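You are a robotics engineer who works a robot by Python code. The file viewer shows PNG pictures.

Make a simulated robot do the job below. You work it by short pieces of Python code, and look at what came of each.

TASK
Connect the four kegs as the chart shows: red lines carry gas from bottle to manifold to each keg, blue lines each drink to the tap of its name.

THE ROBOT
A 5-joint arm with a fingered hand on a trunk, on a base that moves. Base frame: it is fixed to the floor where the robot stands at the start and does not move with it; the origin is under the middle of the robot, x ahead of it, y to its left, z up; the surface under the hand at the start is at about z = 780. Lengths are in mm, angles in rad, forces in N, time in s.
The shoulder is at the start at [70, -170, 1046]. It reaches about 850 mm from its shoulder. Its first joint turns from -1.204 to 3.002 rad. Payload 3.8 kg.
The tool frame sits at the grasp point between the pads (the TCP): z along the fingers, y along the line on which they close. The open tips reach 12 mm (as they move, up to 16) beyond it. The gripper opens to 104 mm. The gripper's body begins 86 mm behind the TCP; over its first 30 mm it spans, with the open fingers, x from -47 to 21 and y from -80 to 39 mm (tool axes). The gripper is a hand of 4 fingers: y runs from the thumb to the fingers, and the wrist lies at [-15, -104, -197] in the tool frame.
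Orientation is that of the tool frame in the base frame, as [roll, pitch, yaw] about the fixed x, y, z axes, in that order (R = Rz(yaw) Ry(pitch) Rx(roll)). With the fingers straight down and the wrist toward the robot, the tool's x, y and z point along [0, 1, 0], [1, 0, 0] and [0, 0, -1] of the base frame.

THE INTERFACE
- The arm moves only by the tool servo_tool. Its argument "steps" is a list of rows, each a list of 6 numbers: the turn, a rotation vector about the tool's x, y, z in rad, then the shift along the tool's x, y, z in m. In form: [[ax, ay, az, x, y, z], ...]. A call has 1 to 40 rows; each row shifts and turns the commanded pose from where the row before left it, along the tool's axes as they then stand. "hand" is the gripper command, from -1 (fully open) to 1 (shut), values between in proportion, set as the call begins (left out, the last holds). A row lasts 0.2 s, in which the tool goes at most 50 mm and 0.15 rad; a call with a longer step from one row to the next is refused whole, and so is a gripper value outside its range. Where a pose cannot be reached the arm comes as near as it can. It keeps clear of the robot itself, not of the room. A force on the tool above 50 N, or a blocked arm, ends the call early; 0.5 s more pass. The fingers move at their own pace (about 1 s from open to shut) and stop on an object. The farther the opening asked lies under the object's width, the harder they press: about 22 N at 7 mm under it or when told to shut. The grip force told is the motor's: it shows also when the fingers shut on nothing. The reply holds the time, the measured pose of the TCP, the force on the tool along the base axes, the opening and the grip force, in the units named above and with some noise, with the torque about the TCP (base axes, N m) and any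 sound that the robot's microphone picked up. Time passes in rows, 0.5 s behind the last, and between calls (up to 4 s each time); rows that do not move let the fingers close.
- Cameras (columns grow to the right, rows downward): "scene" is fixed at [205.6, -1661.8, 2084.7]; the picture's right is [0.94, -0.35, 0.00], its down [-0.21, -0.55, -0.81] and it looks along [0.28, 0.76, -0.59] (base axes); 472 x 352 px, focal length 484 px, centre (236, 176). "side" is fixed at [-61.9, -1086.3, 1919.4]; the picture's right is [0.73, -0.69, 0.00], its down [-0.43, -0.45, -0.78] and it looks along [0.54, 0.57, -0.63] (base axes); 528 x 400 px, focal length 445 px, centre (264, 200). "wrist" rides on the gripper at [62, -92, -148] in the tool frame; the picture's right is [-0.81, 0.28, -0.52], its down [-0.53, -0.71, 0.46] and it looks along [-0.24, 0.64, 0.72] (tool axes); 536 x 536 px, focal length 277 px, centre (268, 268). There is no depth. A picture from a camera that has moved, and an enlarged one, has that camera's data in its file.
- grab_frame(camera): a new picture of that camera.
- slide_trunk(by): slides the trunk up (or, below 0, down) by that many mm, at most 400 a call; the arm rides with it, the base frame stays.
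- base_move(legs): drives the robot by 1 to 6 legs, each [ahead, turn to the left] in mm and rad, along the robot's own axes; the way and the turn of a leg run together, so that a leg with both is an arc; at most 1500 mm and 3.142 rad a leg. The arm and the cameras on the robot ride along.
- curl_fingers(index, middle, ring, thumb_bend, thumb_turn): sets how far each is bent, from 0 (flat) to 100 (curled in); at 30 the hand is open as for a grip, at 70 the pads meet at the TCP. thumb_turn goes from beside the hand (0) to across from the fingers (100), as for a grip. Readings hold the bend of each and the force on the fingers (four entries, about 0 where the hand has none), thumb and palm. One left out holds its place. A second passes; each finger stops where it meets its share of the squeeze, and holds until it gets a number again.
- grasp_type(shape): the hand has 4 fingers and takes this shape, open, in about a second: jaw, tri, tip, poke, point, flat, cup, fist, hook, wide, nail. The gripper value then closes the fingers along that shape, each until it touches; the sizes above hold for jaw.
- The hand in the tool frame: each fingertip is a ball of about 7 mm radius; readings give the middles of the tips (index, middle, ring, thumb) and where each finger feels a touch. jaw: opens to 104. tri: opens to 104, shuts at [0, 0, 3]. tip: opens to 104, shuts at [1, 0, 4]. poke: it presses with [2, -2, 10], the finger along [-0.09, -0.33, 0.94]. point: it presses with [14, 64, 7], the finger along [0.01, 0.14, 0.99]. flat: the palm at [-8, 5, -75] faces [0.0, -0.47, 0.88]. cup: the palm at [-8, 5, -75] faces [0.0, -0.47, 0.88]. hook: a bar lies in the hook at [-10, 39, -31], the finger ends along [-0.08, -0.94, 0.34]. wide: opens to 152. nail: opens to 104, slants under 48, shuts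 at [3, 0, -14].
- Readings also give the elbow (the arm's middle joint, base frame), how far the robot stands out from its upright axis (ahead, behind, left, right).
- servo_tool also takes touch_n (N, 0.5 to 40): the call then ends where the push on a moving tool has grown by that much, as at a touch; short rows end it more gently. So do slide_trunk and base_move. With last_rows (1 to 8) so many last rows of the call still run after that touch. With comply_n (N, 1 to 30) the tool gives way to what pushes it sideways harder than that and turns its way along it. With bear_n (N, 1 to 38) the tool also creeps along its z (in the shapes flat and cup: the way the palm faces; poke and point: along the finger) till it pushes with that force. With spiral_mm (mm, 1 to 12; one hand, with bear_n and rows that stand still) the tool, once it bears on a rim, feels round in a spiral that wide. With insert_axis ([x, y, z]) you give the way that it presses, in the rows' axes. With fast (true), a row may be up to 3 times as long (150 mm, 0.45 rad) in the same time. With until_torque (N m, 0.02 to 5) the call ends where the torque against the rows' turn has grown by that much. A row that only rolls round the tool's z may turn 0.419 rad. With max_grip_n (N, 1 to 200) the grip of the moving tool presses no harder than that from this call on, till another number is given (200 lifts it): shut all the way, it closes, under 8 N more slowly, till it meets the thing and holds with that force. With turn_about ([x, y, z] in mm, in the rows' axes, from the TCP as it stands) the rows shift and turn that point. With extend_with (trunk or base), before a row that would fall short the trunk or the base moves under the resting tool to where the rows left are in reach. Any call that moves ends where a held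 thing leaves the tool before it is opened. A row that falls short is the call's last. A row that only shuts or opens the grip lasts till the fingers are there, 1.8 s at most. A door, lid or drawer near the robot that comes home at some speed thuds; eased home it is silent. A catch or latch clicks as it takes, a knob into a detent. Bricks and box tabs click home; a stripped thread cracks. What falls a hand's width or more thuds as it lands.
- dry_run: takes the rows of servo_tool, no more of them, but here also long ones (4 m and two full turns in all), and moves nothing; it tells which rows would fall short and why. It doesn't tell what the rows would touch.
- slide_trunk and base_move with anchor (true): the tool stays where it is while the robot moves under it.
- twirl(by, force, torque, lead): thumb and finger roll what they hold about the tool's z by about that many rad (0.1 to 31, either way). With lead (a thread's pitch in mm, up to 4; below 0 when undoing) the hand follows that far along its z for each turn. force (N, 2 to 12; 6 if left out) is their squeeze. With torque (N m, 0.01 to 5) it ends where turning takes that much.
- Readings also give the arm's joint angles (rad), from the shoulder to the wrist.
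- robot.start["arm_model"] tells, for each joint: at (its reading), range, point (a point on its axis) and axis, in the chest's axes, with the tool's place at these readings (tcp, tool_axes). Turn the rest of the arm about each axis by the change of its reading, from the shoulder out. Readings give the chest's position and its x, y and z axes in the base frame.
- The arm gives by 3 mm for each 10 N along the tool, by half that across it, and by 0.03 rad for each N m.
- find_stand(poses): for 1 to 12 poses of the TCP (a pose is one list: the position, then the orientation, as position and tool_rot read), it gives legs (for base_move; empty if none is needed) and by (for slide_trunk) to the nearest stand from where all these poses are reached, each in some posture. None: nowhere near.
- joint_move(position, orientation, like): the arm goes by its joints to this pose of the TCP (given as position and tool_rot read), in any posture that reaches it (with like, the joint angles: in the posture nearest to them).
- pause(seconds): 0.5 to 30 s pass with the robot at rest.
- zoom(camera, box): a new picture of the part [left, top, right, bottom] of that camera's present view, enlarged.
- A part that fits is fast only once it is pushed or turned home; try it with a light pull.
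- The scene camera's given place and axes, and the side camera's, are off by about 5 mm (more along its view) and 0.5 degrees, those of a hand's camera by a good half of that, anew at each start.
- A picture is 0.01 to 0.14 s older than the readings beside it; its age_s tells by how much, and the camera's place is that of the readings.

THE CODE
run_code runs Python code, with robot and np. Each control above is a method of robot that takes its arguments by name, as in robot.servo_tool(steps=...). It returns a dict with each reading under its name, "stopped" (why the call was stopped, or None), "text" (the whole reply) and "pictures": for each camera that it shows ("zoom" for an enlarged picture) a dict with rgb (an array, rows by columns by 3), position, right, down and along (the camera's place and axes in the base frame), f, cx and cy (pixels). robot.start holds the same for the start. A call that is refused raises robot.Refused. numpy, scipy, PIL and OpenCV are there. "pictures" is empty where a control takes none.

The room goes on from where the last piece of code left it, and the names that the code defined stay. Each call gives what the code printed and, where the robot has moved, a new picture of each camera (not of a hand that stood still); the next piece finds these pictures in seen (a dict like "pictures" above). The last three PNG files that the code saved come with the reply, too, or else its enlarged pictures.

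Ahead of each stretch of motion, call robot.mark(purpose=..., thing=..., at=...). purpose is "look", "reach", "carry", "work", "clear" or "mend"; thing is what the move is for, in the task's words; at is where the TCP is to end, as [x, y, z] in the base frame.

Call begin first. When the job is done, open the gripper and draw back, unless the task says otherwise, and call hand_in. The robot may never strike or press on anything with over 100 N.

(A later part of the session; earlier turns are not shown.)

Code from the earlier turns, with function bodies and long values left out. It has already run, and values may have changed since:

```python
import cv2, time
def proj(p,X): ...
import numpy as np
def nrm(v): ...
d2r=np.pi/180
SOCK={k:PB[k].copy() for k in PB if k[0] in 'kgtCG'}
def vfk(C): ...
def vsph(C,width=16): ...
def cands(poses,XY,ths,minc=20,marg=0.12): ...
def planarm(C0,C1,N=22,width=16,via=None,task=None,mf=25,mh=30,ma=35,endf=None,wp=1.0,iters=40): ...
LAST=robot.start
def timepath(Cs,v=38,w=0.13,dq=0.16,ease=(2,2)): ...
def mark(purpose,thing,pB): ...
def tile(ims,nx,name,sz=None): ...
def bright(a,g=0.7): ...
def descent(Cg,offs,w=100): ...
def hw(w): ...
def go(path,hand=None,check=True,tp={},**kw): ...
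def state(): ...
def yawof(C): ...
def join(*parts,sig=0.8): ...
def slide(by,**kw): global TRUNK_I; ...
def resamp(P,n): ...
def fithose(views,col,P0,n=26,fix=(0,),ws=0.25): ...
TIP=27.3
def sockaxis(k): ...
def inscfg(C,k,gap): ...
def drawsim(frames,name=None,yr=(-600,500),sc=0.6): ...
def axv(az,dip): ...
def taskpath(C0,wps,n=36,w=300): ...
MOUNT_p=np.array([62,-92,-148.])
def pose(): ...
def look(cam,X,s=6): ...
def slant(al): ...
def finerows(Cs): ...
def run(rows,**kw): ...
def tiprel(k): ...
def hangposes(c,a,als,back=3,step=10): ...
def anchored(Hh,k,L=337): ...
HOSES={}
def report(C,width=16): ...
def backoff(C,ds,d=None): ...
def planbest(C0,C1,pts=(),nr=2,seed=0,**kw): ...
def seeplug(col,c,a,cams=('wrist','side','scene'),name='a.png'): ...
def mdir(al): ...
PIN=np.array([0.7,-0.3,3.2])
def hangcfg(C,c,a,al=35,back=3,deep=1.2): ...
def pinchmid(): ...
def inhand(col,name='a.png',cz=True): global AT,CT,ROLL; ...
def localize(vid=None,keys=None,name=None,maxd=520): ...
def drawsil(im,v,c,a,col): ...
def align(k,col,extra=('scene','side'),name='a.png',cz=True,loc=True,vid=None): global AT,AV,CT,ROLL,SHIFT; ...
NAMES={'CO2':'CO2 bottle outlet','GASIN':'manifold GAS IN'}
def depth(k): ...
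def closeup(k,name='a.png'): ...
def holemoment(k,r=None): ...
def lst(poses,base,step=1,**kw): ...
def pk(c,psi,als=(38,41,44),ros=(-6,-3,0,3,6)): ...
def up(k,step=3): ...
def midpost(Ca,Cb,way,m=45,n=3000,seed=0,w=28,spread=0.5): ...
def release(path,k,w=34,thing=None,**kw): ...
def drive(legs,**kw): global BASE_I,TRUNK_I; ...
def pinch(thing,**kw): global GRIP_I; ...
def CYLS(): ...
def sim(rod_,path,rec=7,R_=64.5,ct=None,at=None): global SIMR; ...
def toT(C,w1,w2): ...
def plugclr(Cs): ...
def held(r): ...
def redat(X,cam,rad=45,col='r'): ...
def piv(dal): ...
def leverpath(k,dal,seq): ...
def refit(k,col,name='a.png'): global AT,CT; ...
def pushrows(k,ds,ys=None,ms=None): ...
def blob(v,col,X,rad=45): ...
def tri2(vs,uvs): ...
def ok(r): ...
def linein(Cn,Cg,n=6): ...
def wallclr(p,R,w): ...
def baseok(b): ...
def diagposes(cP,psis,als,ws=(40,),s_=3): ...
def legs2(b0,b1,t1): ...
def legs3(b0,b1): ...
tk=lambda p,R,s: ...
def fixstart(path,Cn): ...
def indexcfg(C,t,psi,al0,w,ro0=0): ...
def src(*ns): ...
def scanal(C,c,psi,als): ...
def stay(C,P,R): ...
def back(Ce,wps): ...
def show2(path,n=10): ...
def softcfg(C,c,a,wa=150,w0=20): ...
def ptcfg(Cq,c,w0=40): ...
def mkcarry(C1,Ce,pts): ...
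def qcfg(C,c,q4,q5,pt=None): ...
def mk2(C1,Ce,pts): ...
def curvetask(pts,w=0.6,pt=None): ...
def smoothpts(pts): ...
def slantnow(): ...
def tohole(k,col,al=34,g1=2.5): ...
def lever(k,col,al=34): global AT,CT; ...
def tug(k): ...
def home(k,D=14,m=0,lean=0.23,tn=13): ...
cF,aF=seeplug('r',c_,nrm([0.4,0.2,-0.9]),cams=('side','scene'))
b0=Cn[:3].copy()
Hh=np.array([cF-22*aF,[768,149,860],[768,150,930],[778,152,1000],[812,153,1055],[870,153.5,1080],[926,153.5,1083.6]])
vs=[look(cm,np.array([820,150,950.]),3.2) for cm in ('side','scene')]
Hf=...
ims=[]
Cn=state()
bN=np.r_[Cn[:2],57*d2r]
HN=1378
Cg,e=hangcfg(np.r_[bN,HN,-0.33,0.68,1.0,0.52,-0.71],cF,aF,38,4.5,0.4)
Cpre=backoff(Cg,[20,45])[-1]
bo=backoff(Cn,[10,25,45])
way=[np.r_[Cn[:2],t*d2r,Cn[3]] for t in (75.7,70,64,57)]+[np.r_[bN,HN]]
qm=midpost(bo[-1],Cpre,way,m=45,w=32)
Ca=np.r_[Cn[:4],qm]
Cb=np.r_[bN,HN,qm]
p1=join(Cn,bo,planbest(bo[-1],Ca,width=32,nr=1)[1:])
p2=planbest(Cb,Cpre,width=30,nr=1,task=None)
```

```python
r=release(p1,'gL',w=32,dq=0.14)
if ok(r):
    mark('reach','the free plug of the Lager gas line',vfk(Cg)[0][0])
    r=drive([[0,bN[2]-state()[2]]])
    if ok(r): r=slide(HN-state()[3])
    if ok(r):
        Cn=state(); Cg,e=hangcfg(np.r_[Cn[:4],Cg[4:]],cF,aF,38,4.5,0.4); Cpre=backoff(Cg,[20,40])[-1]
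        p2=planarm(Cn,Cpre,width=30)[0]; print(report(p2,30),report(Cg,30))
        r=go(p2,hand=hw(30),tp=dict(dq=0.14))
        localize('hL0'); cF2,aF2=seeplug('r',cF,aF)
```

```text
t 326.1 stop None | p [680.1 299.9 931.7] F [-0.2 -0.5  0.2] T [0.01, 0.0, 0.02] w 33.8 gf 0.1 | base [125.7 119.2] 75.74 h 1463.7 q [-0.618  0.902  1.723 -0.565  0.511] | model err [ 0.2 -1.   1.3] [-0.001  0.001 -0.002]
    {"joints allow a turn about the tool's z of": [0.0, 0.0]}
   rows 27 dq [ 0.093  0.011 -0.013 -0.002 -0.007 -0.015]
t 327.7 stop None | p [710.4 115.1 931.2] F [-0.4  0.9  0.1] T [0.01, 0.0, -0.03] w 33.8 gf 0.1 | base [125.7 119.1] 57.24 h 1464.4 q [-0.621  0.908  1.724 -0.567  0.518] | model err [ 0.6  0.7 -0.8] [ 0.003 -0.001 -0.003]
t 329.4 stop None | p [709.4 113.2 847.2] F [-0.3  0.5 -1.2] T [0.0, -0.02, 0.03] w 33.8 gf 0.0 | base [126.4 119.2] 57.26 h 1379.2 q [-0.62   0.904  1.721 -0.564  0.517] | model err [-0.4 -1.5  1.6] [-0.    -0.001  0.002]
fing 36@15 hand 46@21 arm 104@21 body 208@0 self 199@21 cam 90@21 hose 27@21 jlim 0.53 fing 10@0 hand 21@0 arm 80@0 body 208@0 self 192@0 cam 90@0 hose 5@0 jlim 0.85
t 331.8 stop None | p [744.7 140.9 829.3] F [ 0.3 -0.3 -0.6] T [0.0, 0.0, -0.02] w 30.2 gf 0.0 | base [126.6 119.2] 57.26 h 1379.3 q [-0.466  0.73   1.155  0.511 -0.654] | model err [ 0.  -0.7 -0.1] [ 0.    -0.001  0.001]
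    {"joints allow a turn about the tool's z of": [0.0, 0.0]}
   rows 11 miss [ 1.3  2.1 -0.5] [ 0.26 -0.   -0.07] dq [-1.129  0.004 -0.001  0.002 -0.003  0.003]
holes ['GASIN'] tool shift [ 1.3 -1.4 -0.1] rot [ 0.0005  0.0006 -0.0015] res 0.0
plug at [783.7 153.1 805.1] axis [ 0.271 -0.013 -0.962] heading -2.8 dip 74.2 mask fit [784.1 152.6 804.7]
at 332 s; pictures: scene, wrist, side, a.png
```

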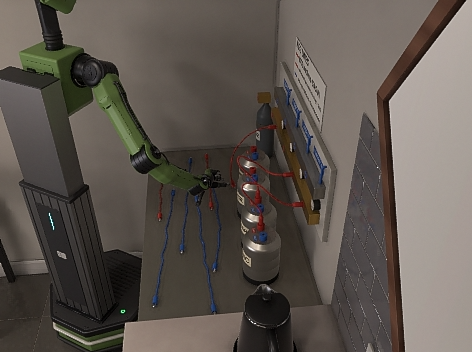

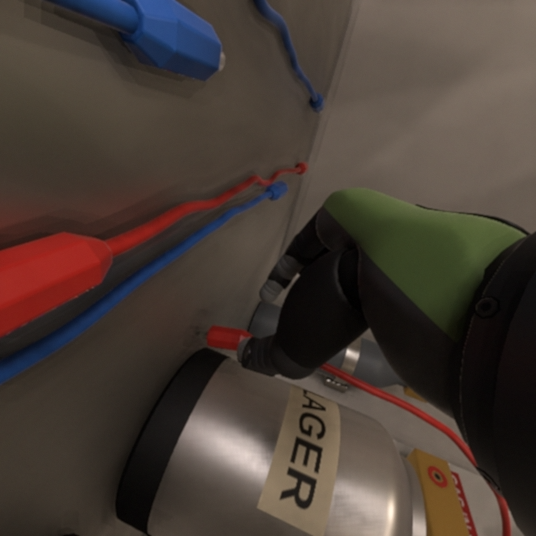

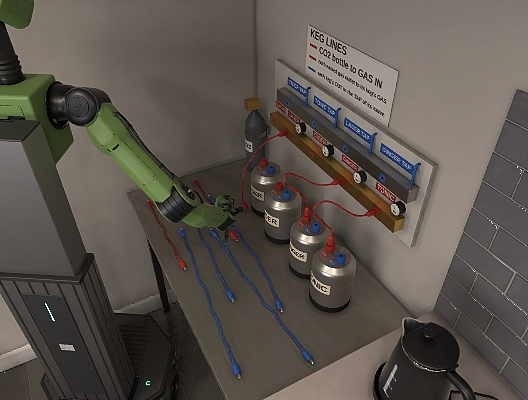

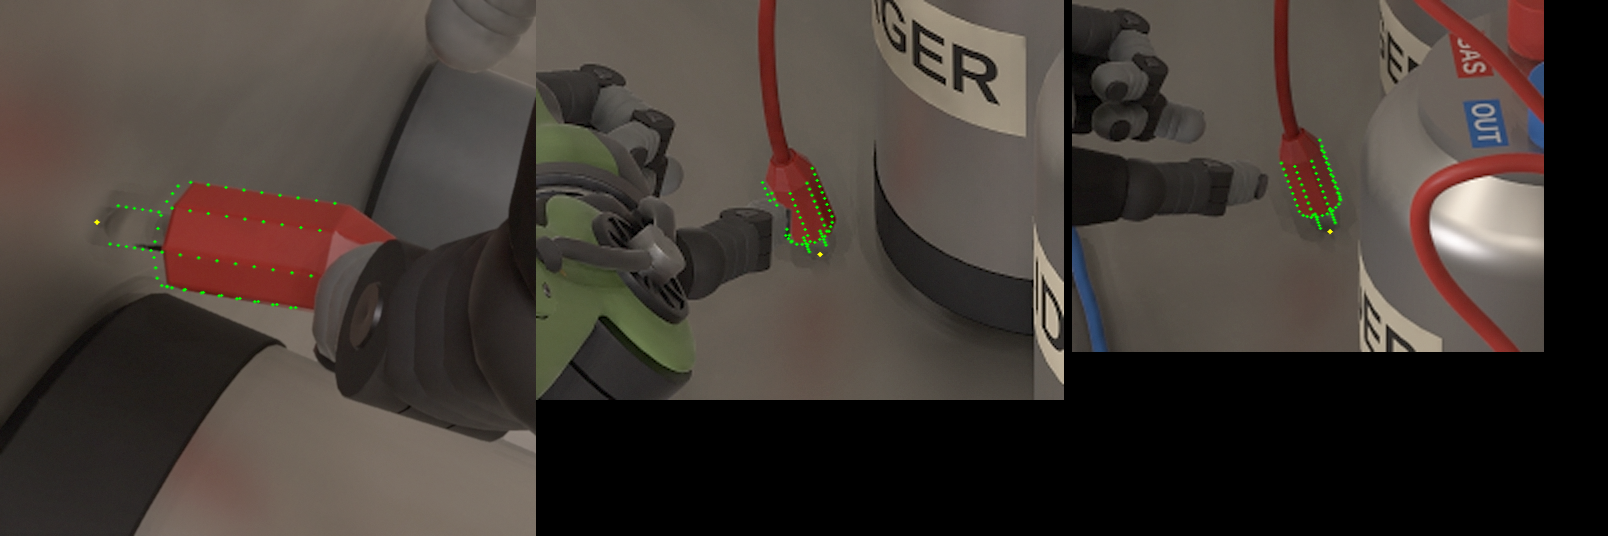

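```python
cF=np.array([783.4,151.8,806.7]); aF=nrm(aF+aF2)
Cn=state(); Cg,e=hangcfg(np.r_[Cn[:4],Cg[4:]],cF,aF,39,4.5,0.5); pin=linein(Cn,Cg); print(report(pin,30))
p,R,Ph,rh,nF=vsph(pin,30)[:5]
LO=np.vstack([np.c_[resamp(np.array([[678,37,788],[678,10,788],[678,60,788.]]),12),np.full(12,7.5)],np.c_[resamp(np.array([[619,60,788],[619,110,788.]]),12),np.full(12,7.5)],np.c_[resamp(np.array([[700,300,783.5],[705,-100,783.5]]),80),np.full(80,3)]])
D=np.linalg.norm(Ph[:,:,None]-LO[None,None,:,:3],axis=3)-rh[None,:,None]-LO[None,None,:,3]; print(D.min((1,2)).round(), (p+R@MOUNT_p)[[0,-1]].round())
i=np.unravel_index(D.argmin(),D.shape); print(Ph[i[0],i[1]],rh[i[1]],LO[i[2]])
# carry to the post, for the reach check
CT,AT=PIN+4.5*slant(39),slant(39); k='kLg'
wps=[(cF+[-14,0,70],axv(0,75)),(np.array([758,152,960.]),axv(0,70)),(np.array([795,152,1035.]),axv(0,72)),(np.array([842,153,1056.]),axv(0,82)),(SOCK[k]+[0,0,TIP+20],axv(0,90))]
upth=taskpath(Cg,wps); print(report(upth,12)); show2(upth,8); print(plugclr(upth))
```

```text
fing 10@7 hand 24@7 arm 83@7 body 208@0 self 192@7 cam 90@7 hose 3@7 jlim 0.69
[40. 38. 36. 34. 33. 32. 29. 24.] [[632.  -5. 844.]
 [650.  20. 823.]]
[643.47296994   9.81933474 824.4113746 ] 19.0 [678.   11.  788.    7.5]
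ik err 0.1 max joint step 0.08
fing 13@0 hand 24@0 arm 83@0 body 208@0 self 192@0 cam 90@0 hose -3@32 jlim 0.19
[784. 152. 807.] [ 0.28 -0.   -0.96] [-0.31  0.66  0.99  0.49 -0.7 ] y [-0.27  0.96 -0.08] clr 13
[774. 152. 854.] [ 0.26 -0.   -0.97] [-0.48  0.82  1.24  0.42 -0.59] y [-0.4   0.91 -0.11] clr 16
[764. 152. 902.] [ 0.28  0.   -0.96] [-0.64  1.03  1.36  0.51 -0.55] y [-0.6   0.79 -0.17] clr 16
[757. 152. 949.] [ 0.33  0.   -0.94] [-0.81  1.32  1.36  0.72 -0.59] y [-0.81  0.5  -0.29] clr 22
[768. 152. 996.] [ 0.36 -0.   -0.93] [-0.95  1.62  1.23  1.02 -0.64] y [-0.93  0.14 -0.35] clr 28
[ 796.  152. 1036.] [ 0.31 -0.   -0.95] [-0.9   1.67  1.11  1.18 -0.53] y [-0.94  0.15 -0.3 ] clr 28
[ 836.  153. 1056.] [ 0.16 -0.   -0.99] [-0.72  1.56  1.06  1.12 -0.21] y [-0.87  0.47 -0.14] clr 17
[ 873.  153. 1039.] [ 0.  0. -1.] [-0.61  1.46  1.11  0.84  0.11] y [-0.62  0.79 -0.  ] clr 16
(np.float64(-6.0), np.float64(-8.0))
at 332 s; pictures: none, as the robot has not moved
```

```python
HOSES.pop('R5',None)
for nm,wps in (('a',[(cF+[-8,0,70],axv(0,82)),(np.array([775,152,960.]),axv(0,88)),(np.array([805,152,1030.]),axv(0,92)),(np.array([845,153,1054.]),axv(0,92)),(SOCK[k]+[0,0,TIP+20],axv(0,90))]),
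               ('b',[(cF+[-8,0,70],axv(0,84)),(np.array([778,152,960.]),axv(0,98)),(np.array([808,152,1030.]),axv(0,102)),(np.array([847,153,1054.]),axv(0,96)),(SOCK[k]+[0,0,TIP+20],axv(0,90))])):
    upth=taskpath(Cg,wps); print(nm,report(upth,12),len(timepath(upth))); show2(upth,8); print(plugclr(upth[4:]))
    rd=anchored(Hf,'gL'); rd1,fr=sim(rd,np.vstack([upth,inscfg(upth[-1],k,-14)[0]]),rec=6)
drawsim(fr,'sim.png')
```

```text
ik err 0.0 max joint step 0.07
a fing 13@0 hand 24@0 arm 83@0 body 208@0 self 192@0 cam 90@0 hose 71@25 jlim 0.40 14
[784. 152. 807.] [ 0.28 -0.   -0.96] [-0.31  0.66  0.99  0.49 -0.7 ] y [-0.27  0.96 -0.08] clr 13
[778. 152. 849.] [ 0.19 -0.   -0.98] [-0.46  0.82  1.24  0.37 -0.5 ] y [-0.34  0.94 -0.07] clr 17
[774. 152. 892.] [ 0.12  0.   -0.99] [-0.6   1.02  1.36  0.41 -0.32] y [-0.46  0.88 -0.05] clr 19
[773. 152. 937.] [ 0.06  0.   -1.  ] [-0.71  1.24  1.34  0.64 -0.22] y [-0.66  0.75 -0.04] clr 18
[779. 152. 980.] [ 0.01 -0.   -1.  ] [-0.75  1.39  1.25  0.9  -0.15] y [-0.79  0.62 -0.01] clr 30
[ 798.  152. 1021.] [-0.03 -0.   -1.  ] [-0.74  1.48  1.14  1.08 -0.07] y [-0.83  0.56  0.02] clr 49
[ 833.  153. 1052.] [-0.04  0.   -1.  ] [-0.68  1.52  1.06  1.1   0.04] y [-0.79  0.62  0.03] clr 78
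[ 873.  153. 1039.] [ 0.  0. -1.] [-0.61  1.46  1.11  0.84  0.11] y [-0.62  0.79 -0.  ] clr 64
(np.float64(14.0), np.float64(289.0))
end [array([ 951.,  154., 1084.]), array([ 1., -0.,  0.])] tq y [ 0.05 -0.13 -0.24 -0.28 -0.28 -0.25 -0.15 -0.08 -0.21 -0.23]
ik err 0.0 max joint step 0.07
b fing 13@0 hand 24@0 arm 83@0 body 208@0 self 192@0 cam 90@0 hose 73@25 jlim 0.42 14
[784. 152. 807.] [ 0.28 -0.   -0.96] [-0.31  0.66  0.99  0.49 -0.7 ] y [-0.27  0.96 -0.08] clr 13
[778. 152. 850.] [ 0.18 -0.   -0.98] [-0.47  0.83  1.26  0.36 -0.48] y [-0.33  0.94 -0.06] clr 17
[774. 152. 893.] [ 0.06  0.   -1.  ] [-0.61  1.04  1.38  0.38 -0.24] y [-0.43  0.9  -0.02] clr 19
[775. 152. 935.] [-0.07  0.   -1.  ] [-0.71  1.25  1.35  0.6  -0.04] y [-0.57  0.82  0.04] clr 16
[782. 152. 978.] [-0.18 -0.   -0.98] [-0.73  1.39  1.24  0.87  0.1 ] y [-0.67  0.73  0.12] clr 26
[ 801.  152. 1021.] [-0.21 -0.   -0.98] [-0.71  1.47  1.14  1.05  0.18] y [-0.72  0.68  0.16] clr 46
[ 836.  153. 1052.] [-0.14  0.   -0.99] [-0.66  1.52  1.06  1.08  0.18] y [-0.72  0.68  0.1 ] clr 77
[ 873.  153. 1039.] [-0.  0. -1.] [-0.61  1.46  1.11  0.84  0.11] y [-0.62  0.79  0.  ] clr 64
(np.float64(14.0), np.float64(289.0))
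end [array([ 951.,  154., 1084.]), array([ 1., -0.,  0.])] tq y [ 0.05 -0.14 -0.25 -0.27 -0.28 -0.3  -0.24 -0.09 -0.21 -0.23]
at 332 s; pictures: sim.png
```

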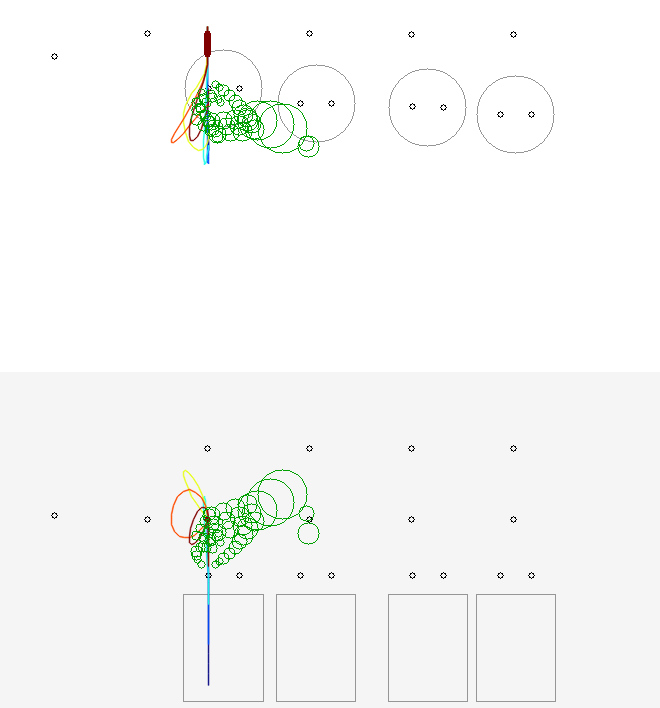

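```python
mark('reach','the free plug of the Lager gas line',vfk(Cg)[0][0])
r=go(pin,tp=dict(v=16,w=0.07))
p,R=pose(); print((p+R@PIN-cF).round(1))
if ok(r):
    r=pinch(''); CT,AT=PIN+4.5*slant(39),slant(39); inhand('r')
def gripinfo():
    los=nrm(CT-MOUNT_p); ct=CT+los*(pinchmid()+0.3-CT[1])/los[1]; print(ct.round(1),'pinch beyond axis %.1f back %.1f'%((PIN-ct)@mdir(slantnow()),(ct-PIN)@AT)); return ct
ct=gripinfo()
```

```text
t 333.3 stop None | p [780.3 151.7 812.2] F [-1.   0.7  0.2] T [0.01, 0.03, 0.01] w 30.2 gf 0.0 | base [126.6 119.1] 57.26 h 1379.3 q [-0.3    0.658  0.99   0.485 -0.707] | model err [-0.1 -1.9  0.3] [-0.003 -0.    -0.001]
    {"joints allow a turn about the tool's z of": [0.0, 0.0]}
   rows 5 miss [ 0.3 -0.  -0.8] [-0.21 -0.17 -0.19] dq [-0.402  0.005 -0.004 -0.003 -0.002 -0.006]
[-0.5  0.9  3.6]
t 334.8 stop None | p [780.4 151.9 812.2] F [0.6 0.8 1.1] T [-0.02, -0.01, 0.02] w 11.3 gf 10.9 | base [126.4 119.2] 57.26 h 1379.3 q [-0.3    0.658  0.988  0.485 -0.707] | model err [ 0.1 -1.   0.8] [-0.001 -0.001 -0.   ]
    {'mean force': [-0.07, 0.14, -0.08], 'touch': [[1.2, 6.3, 1.2], None, None, [1.1, -9.1, 1.1]], "joints allow a turn about the tool's z of": [0.0, 0.0]}
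in hand [ 5.7 -0.5  2. ] slant 39.5 yaw -2.4 roll 18 score 0.93 pinch mid -1.9
[ 6.5 -1.6  0. ] pinch beyond axis 6.1 back 2.5
at 335 s; pictures: scene, wrist, side, a.png
```

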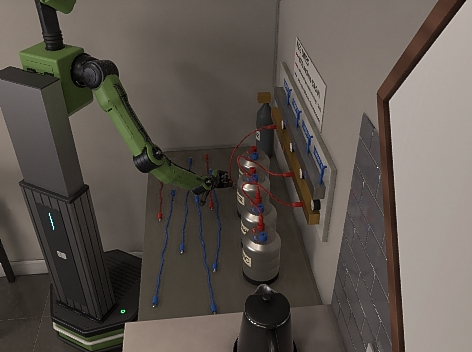

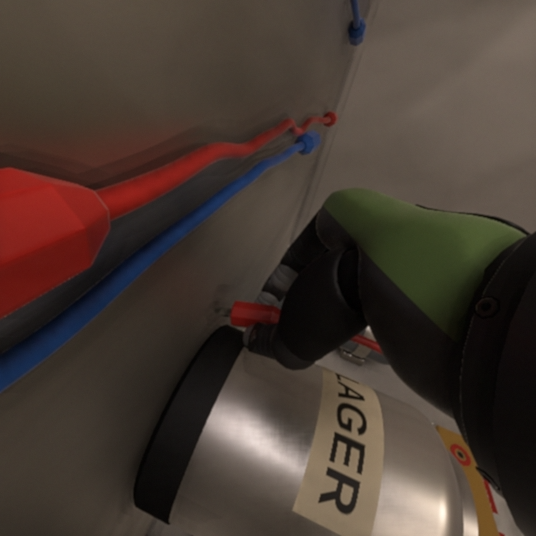

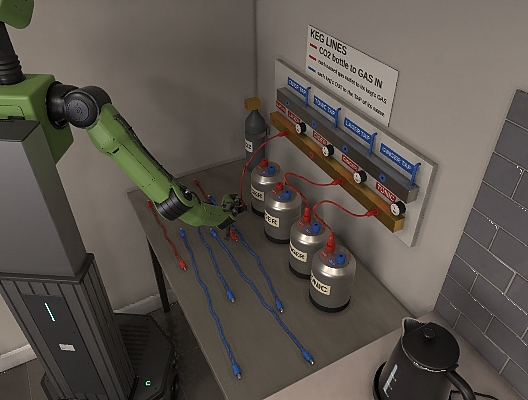

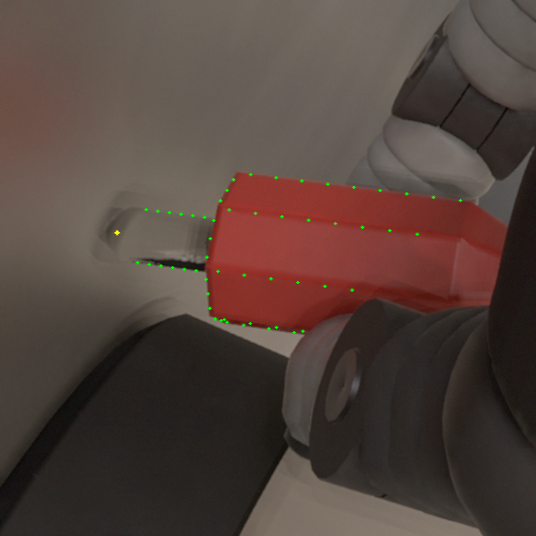

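```python
p,R=pose(); cc=p+R@CT; aa=R@AT; ims=[]
for cm in ('side','scene'):
    v=look(cm,cc,16); im=bright(v['rgb']); drawsil(im,v,cc,aa,'r')
    for t in np.array(LAST['fingertips'])[[0,3]]:
        u,w=proj(v,p+R@t); cv2.circle(im,(int(u),int(w)),int(7*v['f']/np.linalg.norm(cc-v['position'])),(0,255,255),1)
    ims.append(im)
tile(ims,2,'a.png'); print(cc,aa,LAST['fingertips'])
```

```text
[780.17284546 150.90139166 805.95329461] [ 0.29935964 -0.04488335 -0.95308409] [[1.9, 8.7, 3.2], [-7.5, -4.4, -51.7], [-25.1, -7.0, -61.3], [-0.3, -13.7, 1.6]]
at 335 s; pictures: a.png
```

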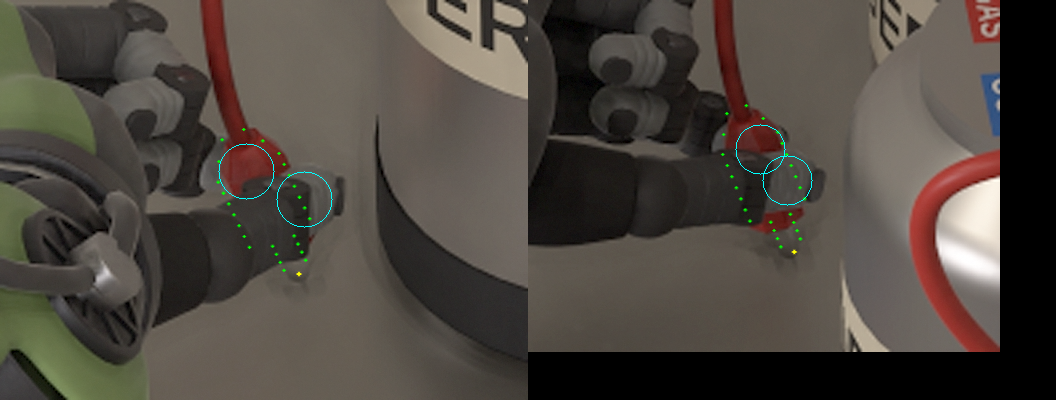

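```python
Cn=state(); p,R=pose(); m=R@mdir(slantnow()); a=R@AT
mark('mend','the free plug of the Lager gas line',p-2.6*m)
Cd=descent(Cn,[-2.6*m-0.8*a-0.8*R[:,1]])
r=run([[0.]*6]+finerows(np.vstack([Cn,Cd])),hand=hw(26))
p,R=pose(); c3,a3=seeplug('r',cF,aF,name='a0.png'); print('in tool',(R.T@(c3-p)).round(1))
v=look('wrist',cF,6); CT=R.T@(cF-p); AT=R.T@aF; inhand('r',name='a1.png',cz=False)
```

```text
t 336.5 stop None | p [776.5 150.9 813.1] F [-1.   0.  -0.2] T [-0.03, 0.0, 0.04] w 25.1 gf 0.1 | base [126.5 118.9] 57.26 h 1379.3 q [-0.311  0.661  1.     0.483 -0.698] | model err [-1.1 -0.8  1.6] [-0.001 -0.003  0.002]
    {"joints allow a turn about the tool's z of": [0.0, 0.0]}
plug at [780.7 151.1 807.8] axis [ 0.172 -0.117 -0.978] heading -34.3 dip 78.0 mask fit [781.2 151.9 808.4]
in tool [ 3.  -0.5  5.1]
in hand [ 4.8 -0.6  6.5] slant 35.1 yaw -2.3 roll -22 score 0.90 pinch mid -1.6
at 336 s; pictures: scene, wrist, side, a0.png, a1.png
```

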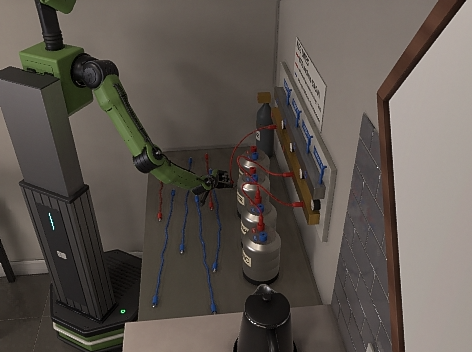

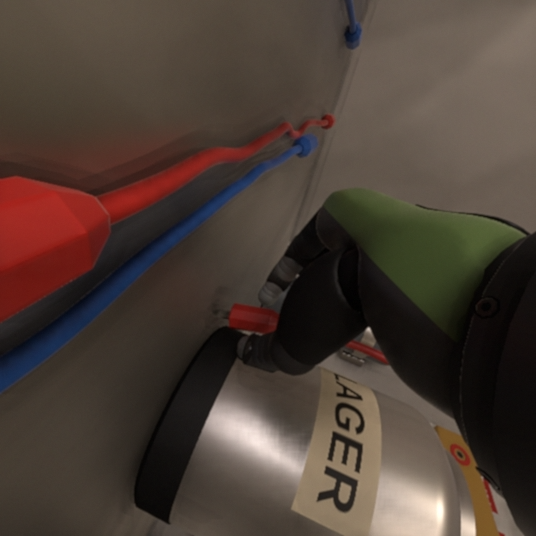

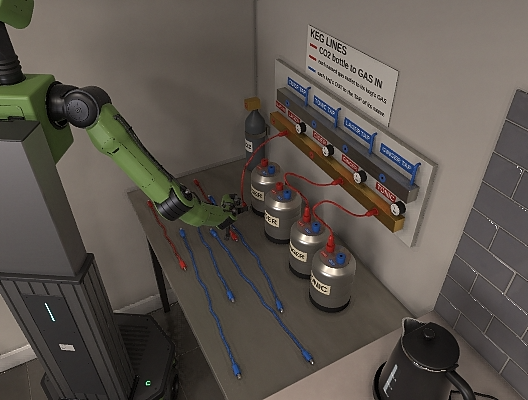

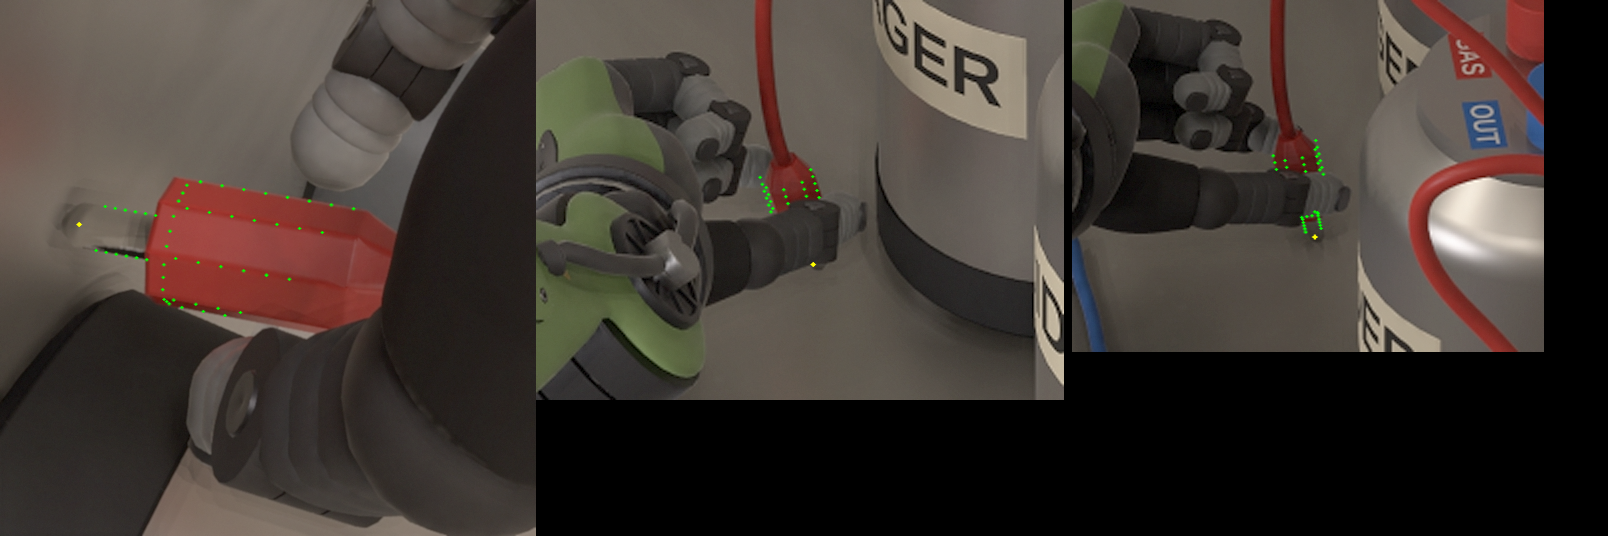

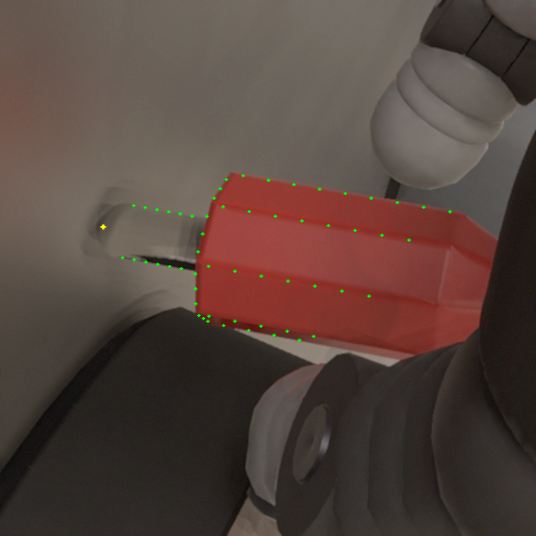

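```python
r=pinch(''); inhand('r',name='a0.png'); ct=gripinfo(); off=(PIN-ct)@mdir(slantnow())
if held(r) and -1.5<off<3:
    CT=(CT+ct)/2; CTg,ATg=CT.copy(),AT.copy(); Cn=state()
    wps=[(cF+[-10,0,70],axv(0,83)),(np.array([774,152,960.]),axv(0,92)),(np.array([805,152,1031.]),axv(0,96)),(np.array([845,153,1055.]),axv(0,94)),(SOCK[k]+[0,0,TIP+20],axv(0,90))]
    upth=taskpath(Cn,wps); print(report(upth,12),plugclr(upth[4:]))
    mark('carry','the Lager gas line\'s free plug to the Lager keg\'s GAS post',vfk(upth[-1])[0][0])
    r=go(upth,tp=dict(v=34,dq=0.14))
    if held(r): ps=align(k,'r',vid='kLg0')
```

```text
t 337.8 stop None | p [776.4 150.9 812.8] F [0.4 0.4 0.4] T [-0.03, -0.01, -0.01] w 12.0 gf 22.2 | base [126.6 119.2] 57.26 h 1379.3 q [-0.311  0.661  1.     0.485 -0.7  ] | model err [-1.3 -1.4  0.9] [-0.002 -0.001 -0.   ]
    {'mean force': [-0.12, -0.05, -0.12], 'touch': [[1.9, 7.8, 2.3], None, None, [0.7, -6.9, 0.9]], "joints allow a turn about the tool's z of": [0.0, 0.0]}
in hand [ 6.1 -0.4 -0.6] slant 37.7 yaw -5.8 roll -26 score 0.88 pinch mid 0.3
[5.5 0.6 1. ] pinch beyond axis 4.7 back 2.4
at 338 s; pictures: scene, wrist, side, a0.png
```

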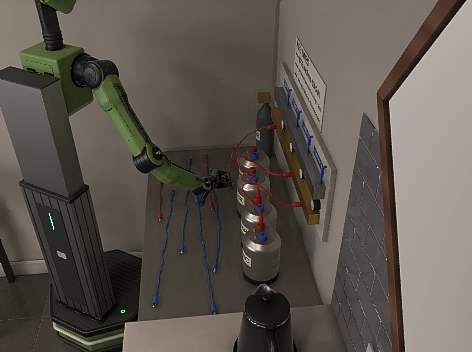

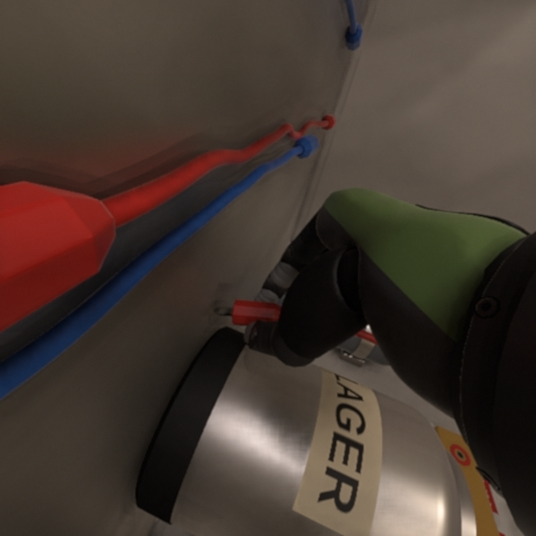

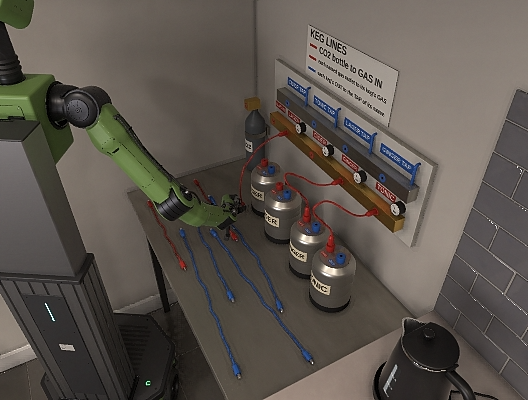

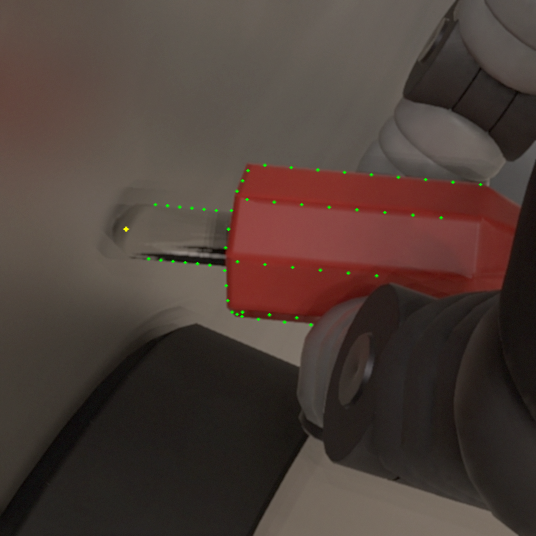

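```python
CT=np.array([5.3,0.3,1.8]); AT=nrm(slant(38)+[0,-0.03,0]); Cn=state()
wps=[(cF+[-12,0,70],axv(0,83)),(np.array([773,152,960.]),axv(0,92)),(np.array([805,152,1031.]),axv(0,96)),(np.array([845,153,1055.]),axv(0,94)),(SOCK[k]+[0,0,TIP+20],axv(0,90))]
upth=taskpath(Cn,wps); print(report(upth,12),plugclr(upth[4:]))
mark('carry','the Lager gas line\'s free plug to the Lager keg\'s GAS post',vfk(upth[-1])[0][0])
r=go(upth,tp=dict(v=34,dq=0.14))
if held(r): ps=align(k,'r',vid='kLg0')
```

```text
ik err 0.0 max joint step 0.07
fing 16@0 hand 24@0 arm 81@6 body 208@0 self 192@0 cam 90@0 hose 71@26 jlim 0.44 (np.float64(14.0), np.float64(289.0))
t 340.7 stop None | p [ 875.5  154.8 1043.2] F [0.1 0.3 0.6] T [-0.01, -0.02, 0.02] w 11.5 gf 21.4 | base [124.7 118.4] 57.26 h 1379.5 q [-0.579  1.433  1.112  0.806  0.12 ] | model err [ 1.9  0.2 -1.1] [-0.002 -0.    -0.001]
    {'touch': [[2.4, 8.6, 2.3], None, None, [0.1, -6.8, 2.0]], "joints allow a turn about the tool's z of": [0.0, 0.0]}
   rows 13 miss [ 1.   0.8 -0.9] [-0.27 -0.11 -0.02] dq [-0.495 -0.001  0.004  0.002 -0.002  0.001]
holes ['kLg', 'kLo'] tool shift [ 0.8 -2.6  0.8] rot [-0.0005 -0.0003  0.0013] res 1.1
hole: wrist [-0.2  0.1  0. ] 0.78 | wrist only tip [ 2.3 -3.9 21.3] score 0.91 | depth by 20 points: -0.2 profile 10 8 9 11 12 13 13 12 10 9 10 9 8
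in hand [5.6 0.4 0.6] slant 39.5 yaw -6.7 mid 0.3 | tip - hole [ 2.2 -4.2 21.4] axis [ 0.074 -0.06  -0.995]
at 342 s; pictures: scene, wrist, side, a.png
```

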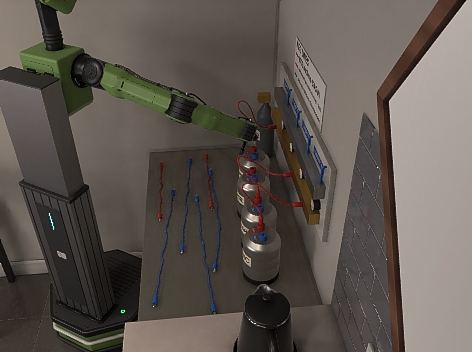

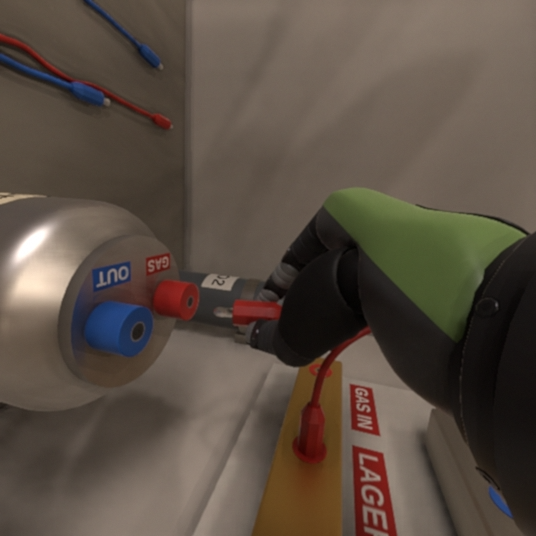

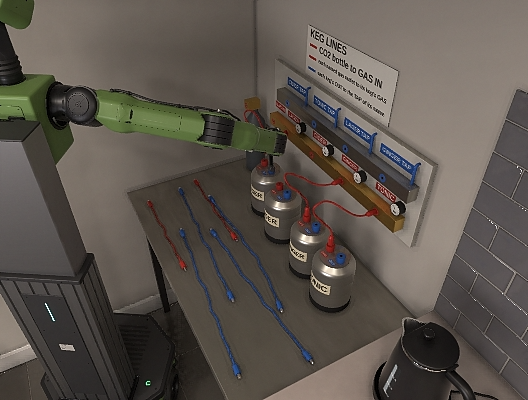

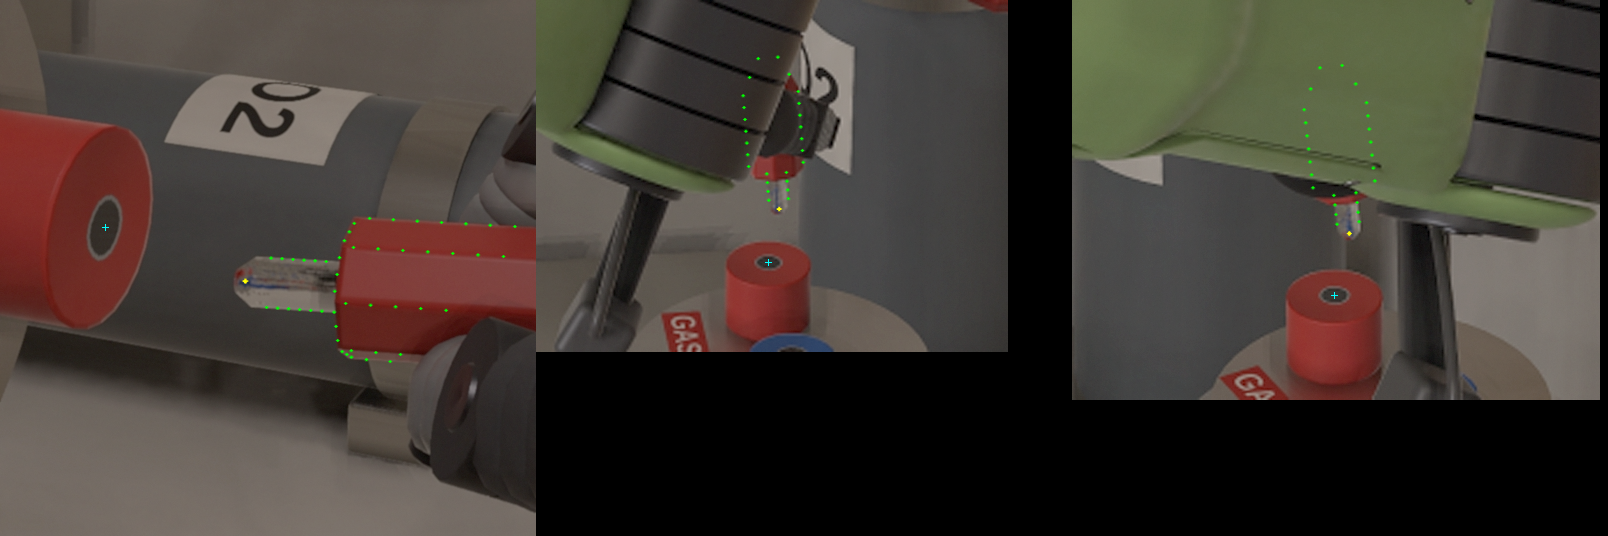

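```python
def tohole(k,col,al=None,g1=2.5,fit=True):
    if fit: refit(k,col,name='a0.png')
    g=-depth(k); n=max(2,int(np.ceil((g-g1)/5))); z=np.zeros(3); dal=0 if al is None else al-slantnow()
    path=leverpath(k,dal,[(x,0,z) for x in np.linspace(g,g1,n+1)[1:]]); print(report(path,12))
    mark('work','press the plug into the '+NAMES[k],vfk(path[-1])[0][0]+(14+g1)*sockaxis(k))
    r=run(finerows(path)); refit(k,col,name='a1.png'); return r
def lever(k,col,al=None):
    global CT,AT
    dal=0 if al is None else 0.85*(al-slantnow()); z=np.zeros(3)
    seq=[(1.5,0,z),(0,0,z),(-1.5,0,z),(-2.5,0.15,z),(-3,0.4,z),(-3.5,0.7,z),(-4.5,1,z),(-6,1,z),(-7.5,1,z)] if abs(dal)>3 else [(g,0,z) for g in (1.5,0,-1.5,-3,-4.5,-6,-7.5)]
    if abs(dal)<=3: dal=0
    r=run(finerows(leverpath(k,dal,seq)),touch_n=7)
    if not r['stopped']: CT,AT=piv(dal)
    refit(k,col,name='a2.png'); print('depth %.1f'%depth(k),holemoment(k)); return r
def lateral(k):
    e=tiprel(k)[0]; a=sockaxis(k); return np.linalg.norm(e-(e@a)*a)
r=tohole(k,'r',fit=False)
if held(r) and lateral(k)<3:
    r=lever(k,'r')
    if depth(k)>3.5 and abs(tiprel(k)[1]@sockaxis(k))>0.99:
        r=home(k,14,0)
        if r.get('heard')=='snap': tug(k)
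closeup(k)
```

```text
fing 43@4 hand 74@4 arm 100@0 body 208@0 self 265@4 cam 90@0 hose 83@0 jlim 0.57
t 344.1 stop None | p [ 875.3  156.1 1024.1] F [0.7 0.3 0.9] T [0.0, -0.02, 0.0] w 11.5 gf 22.2 | base [124.7 118.3] 57.26 h 1379.5 q [-0.529  1.351  1.136  0.709  0.194] | model err [ 1.2  0.6 -1.4] [0.001 0.001 0.001]
    {'touch': [[1.7, 7.6, 2.1], None, None, [1.0, -7.0, 1.6]], "joints allow a turn about the tool's z of": [0.0, 0.0]}
in hand [5.8 0.5 0.4] slant 37.9 yaw -7.9 score 0.97 tip - hole [-0.7 -1.6  2.3] axis [-0.016 -0.031 -0.999]
t 345.9 stop None | p [ 874.5  157.3 1016.6] F [-0.5  0.4  5.2] T [0.02, -0.03, -0.01] w 11.5 gf 21.9 | base [124.7 120. ] 57.27 h 1377.1 q [-0.492  1.3    1.129  0.696  0.164] | model err [-0.4 -1.3  0. ] [-0.001 -0.001  0.   ]
    {'touch': [[0.3, 8.1, 2.4], None, None, [0.1, -5.9, 0.5]], "joints allow a turn about the tool's z of": [0.0, 0.0]}
in hand [4.9 0.6 0. ] slant 37.2 yaw -9.4 score 0.95 tip - hole [ 0.3  0.4 -3.7] axis [-0.002 -0.022 -1.   ]
depth 3.7 push 5.2 side(y) 1.3 side(m) -0.3 | moment about m -7 about y -63
t 348.1 stop None | p [ 877.6  155.4 1006.2] F [-0.4  2.7 12.7] T [0.09, -0.02, -0.02] w 11.6 gf 21.4 | base [123.1 118.2] 57.27 h 1378.5 q [-0.471  1.255  1.141  0.628  0.143] | model err [2.  0.2 1.4] [ 0.    -0.003  0.   ]
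    {'touch': [[1.2, 8.1, 1.7], None, None, [-3.0, -3.9, -0.7]], "joints allow a turn about the tool's z of": [0.0, 0.0]}
heard None depth 16.0 push 12.7 side(y) 4.5 side(m) 0.7 | moment about m 0 about y -88
at 348 s; pictures: scene, wrist, side, a1.png, a2.png, a.png
```

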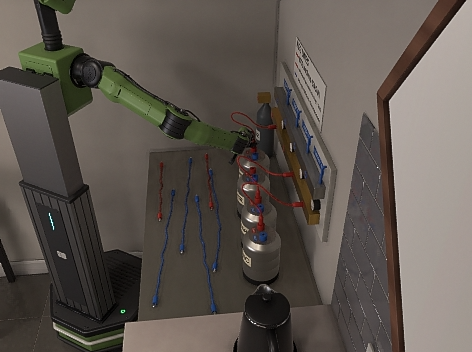

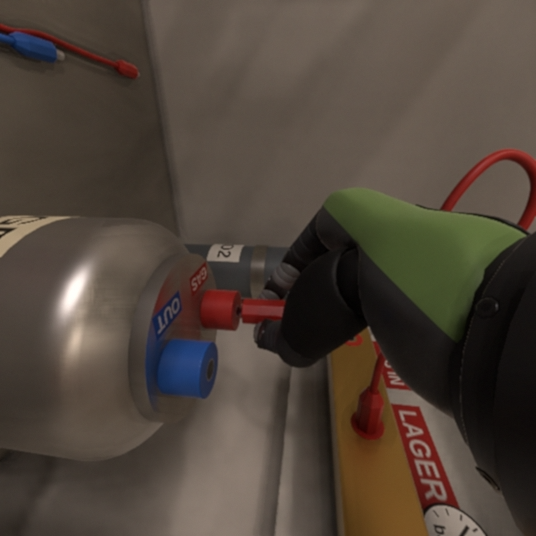

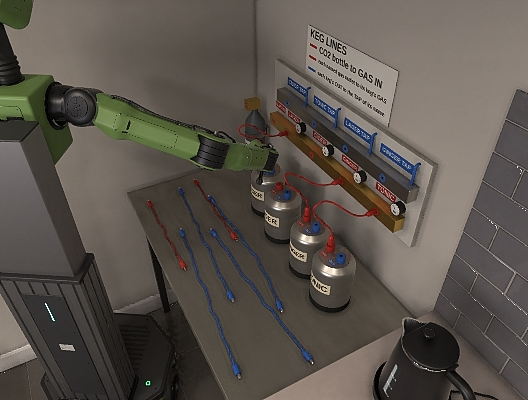

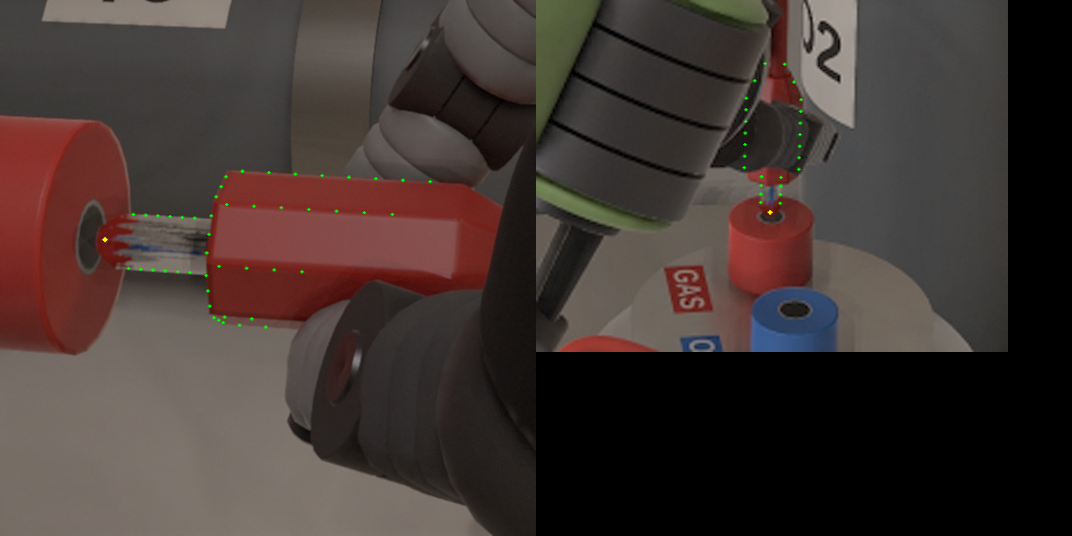

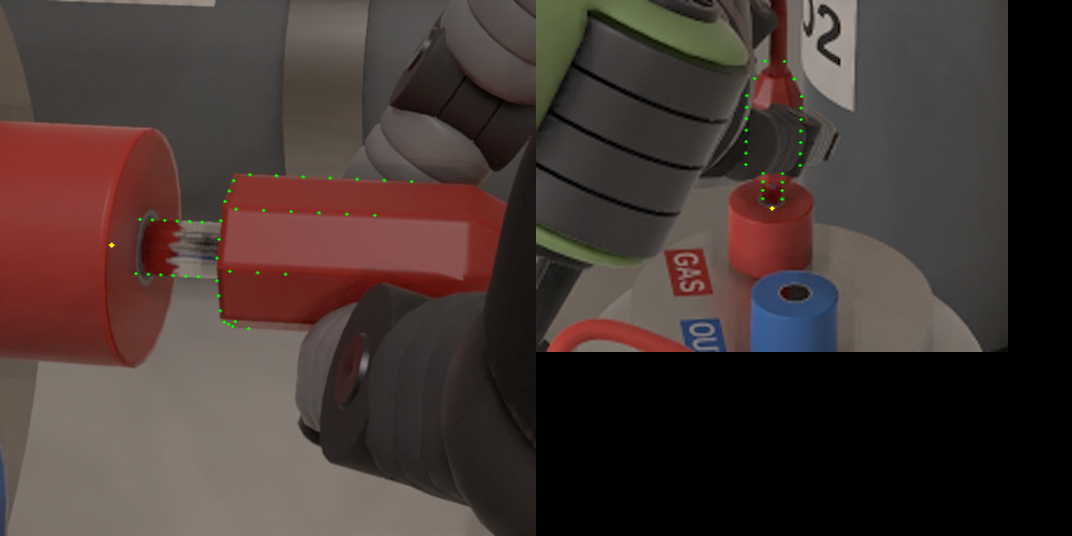

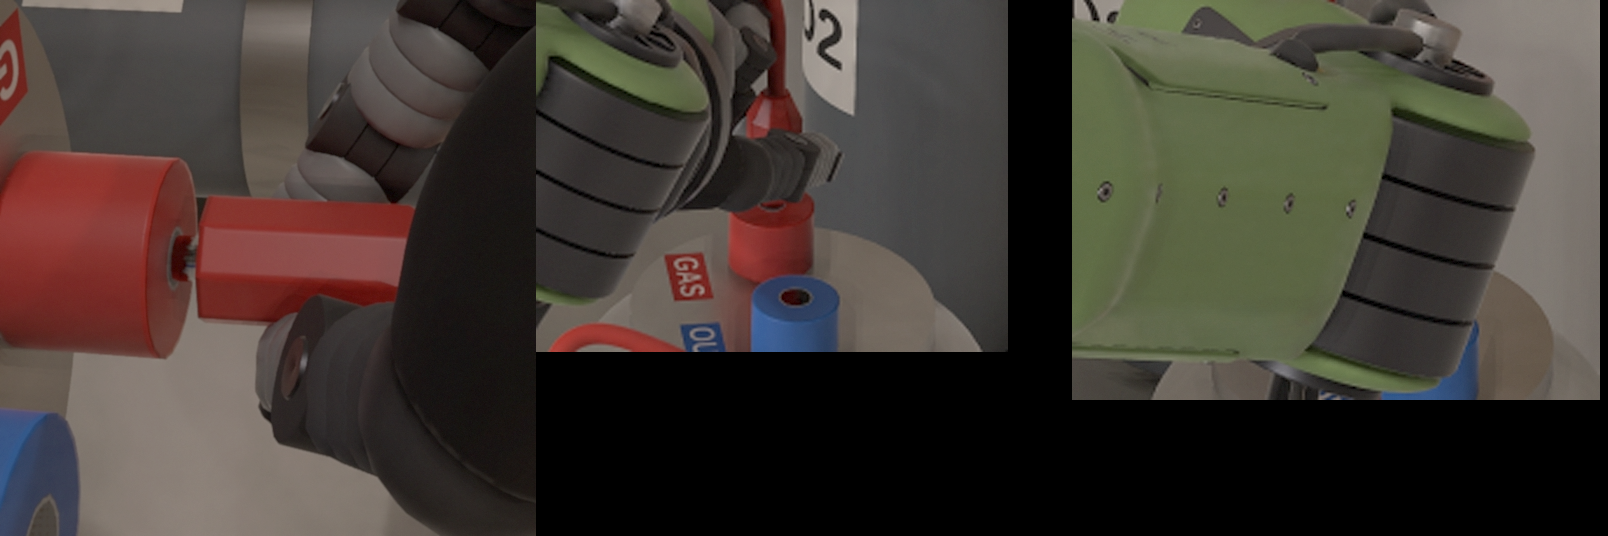

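```python
ds=np.array([0.3,1.0,2.2,3.4,4.6,5.8]); ms=-np.array([1.2,2.2,2.6,2.8,3,3]); ys=-0.15*ds
r=run(pushrows(k,ds,ys,ms),touch_n=9); print('heard',r.get('heard'),'depth %.1f'%depth(k),holemoment(k))
if r.get('heard')=='snap': tug(k)
closeup(k)
```

```text
t 350.0 stop None | p [ 875.4  154.2 1001.4] F [ 3.2  5.7 12.1] T [0.14, -0.02, 0.0] w 11.3 gf 22.1 | base [125.1 119.6] 57.26 h 1378.5 q [-0.471  1.244  1.14   0.625  0.133] | model err [-0.5 -0.8  1. ] [ 0.001 -0.003  0.002]
    {'touch': [[0.5, 9.6, 2.1], None, None, [-3.0, -3.8, -0.8]], "joints allow a turn about the tool's z of": [0.0, 0.0], 'heard': 'snap'}
heard snap depth 20.6 push 12.1 side(y) 5.8 side(m) 5.0 | moment about m 33 about y 3
t 351.8 stop None | p [ 875.3  153.8 1003.7] F [ 0.8  2.6 -1.9] T [0.04, -0.1, 0.0] w 11.2 gf 21.8 | base [128.  117.9] 57.26 h 1378.2 q [-0.489  1.269  1.134  0.668  0.143] | model err [-0.3  0.9 -1.9] [0.003 0.001 0.001]
    {'touch': [[1.1, 8.0, 1.3], None, None, [-1.5, -3.8, 0.1]], "joints allow a turn about the tool's z of": [0.0, 0.0]}
pull 1.9 depth 16.0 None
at 352 s; pictures: scene, wrist, side, a.png
```

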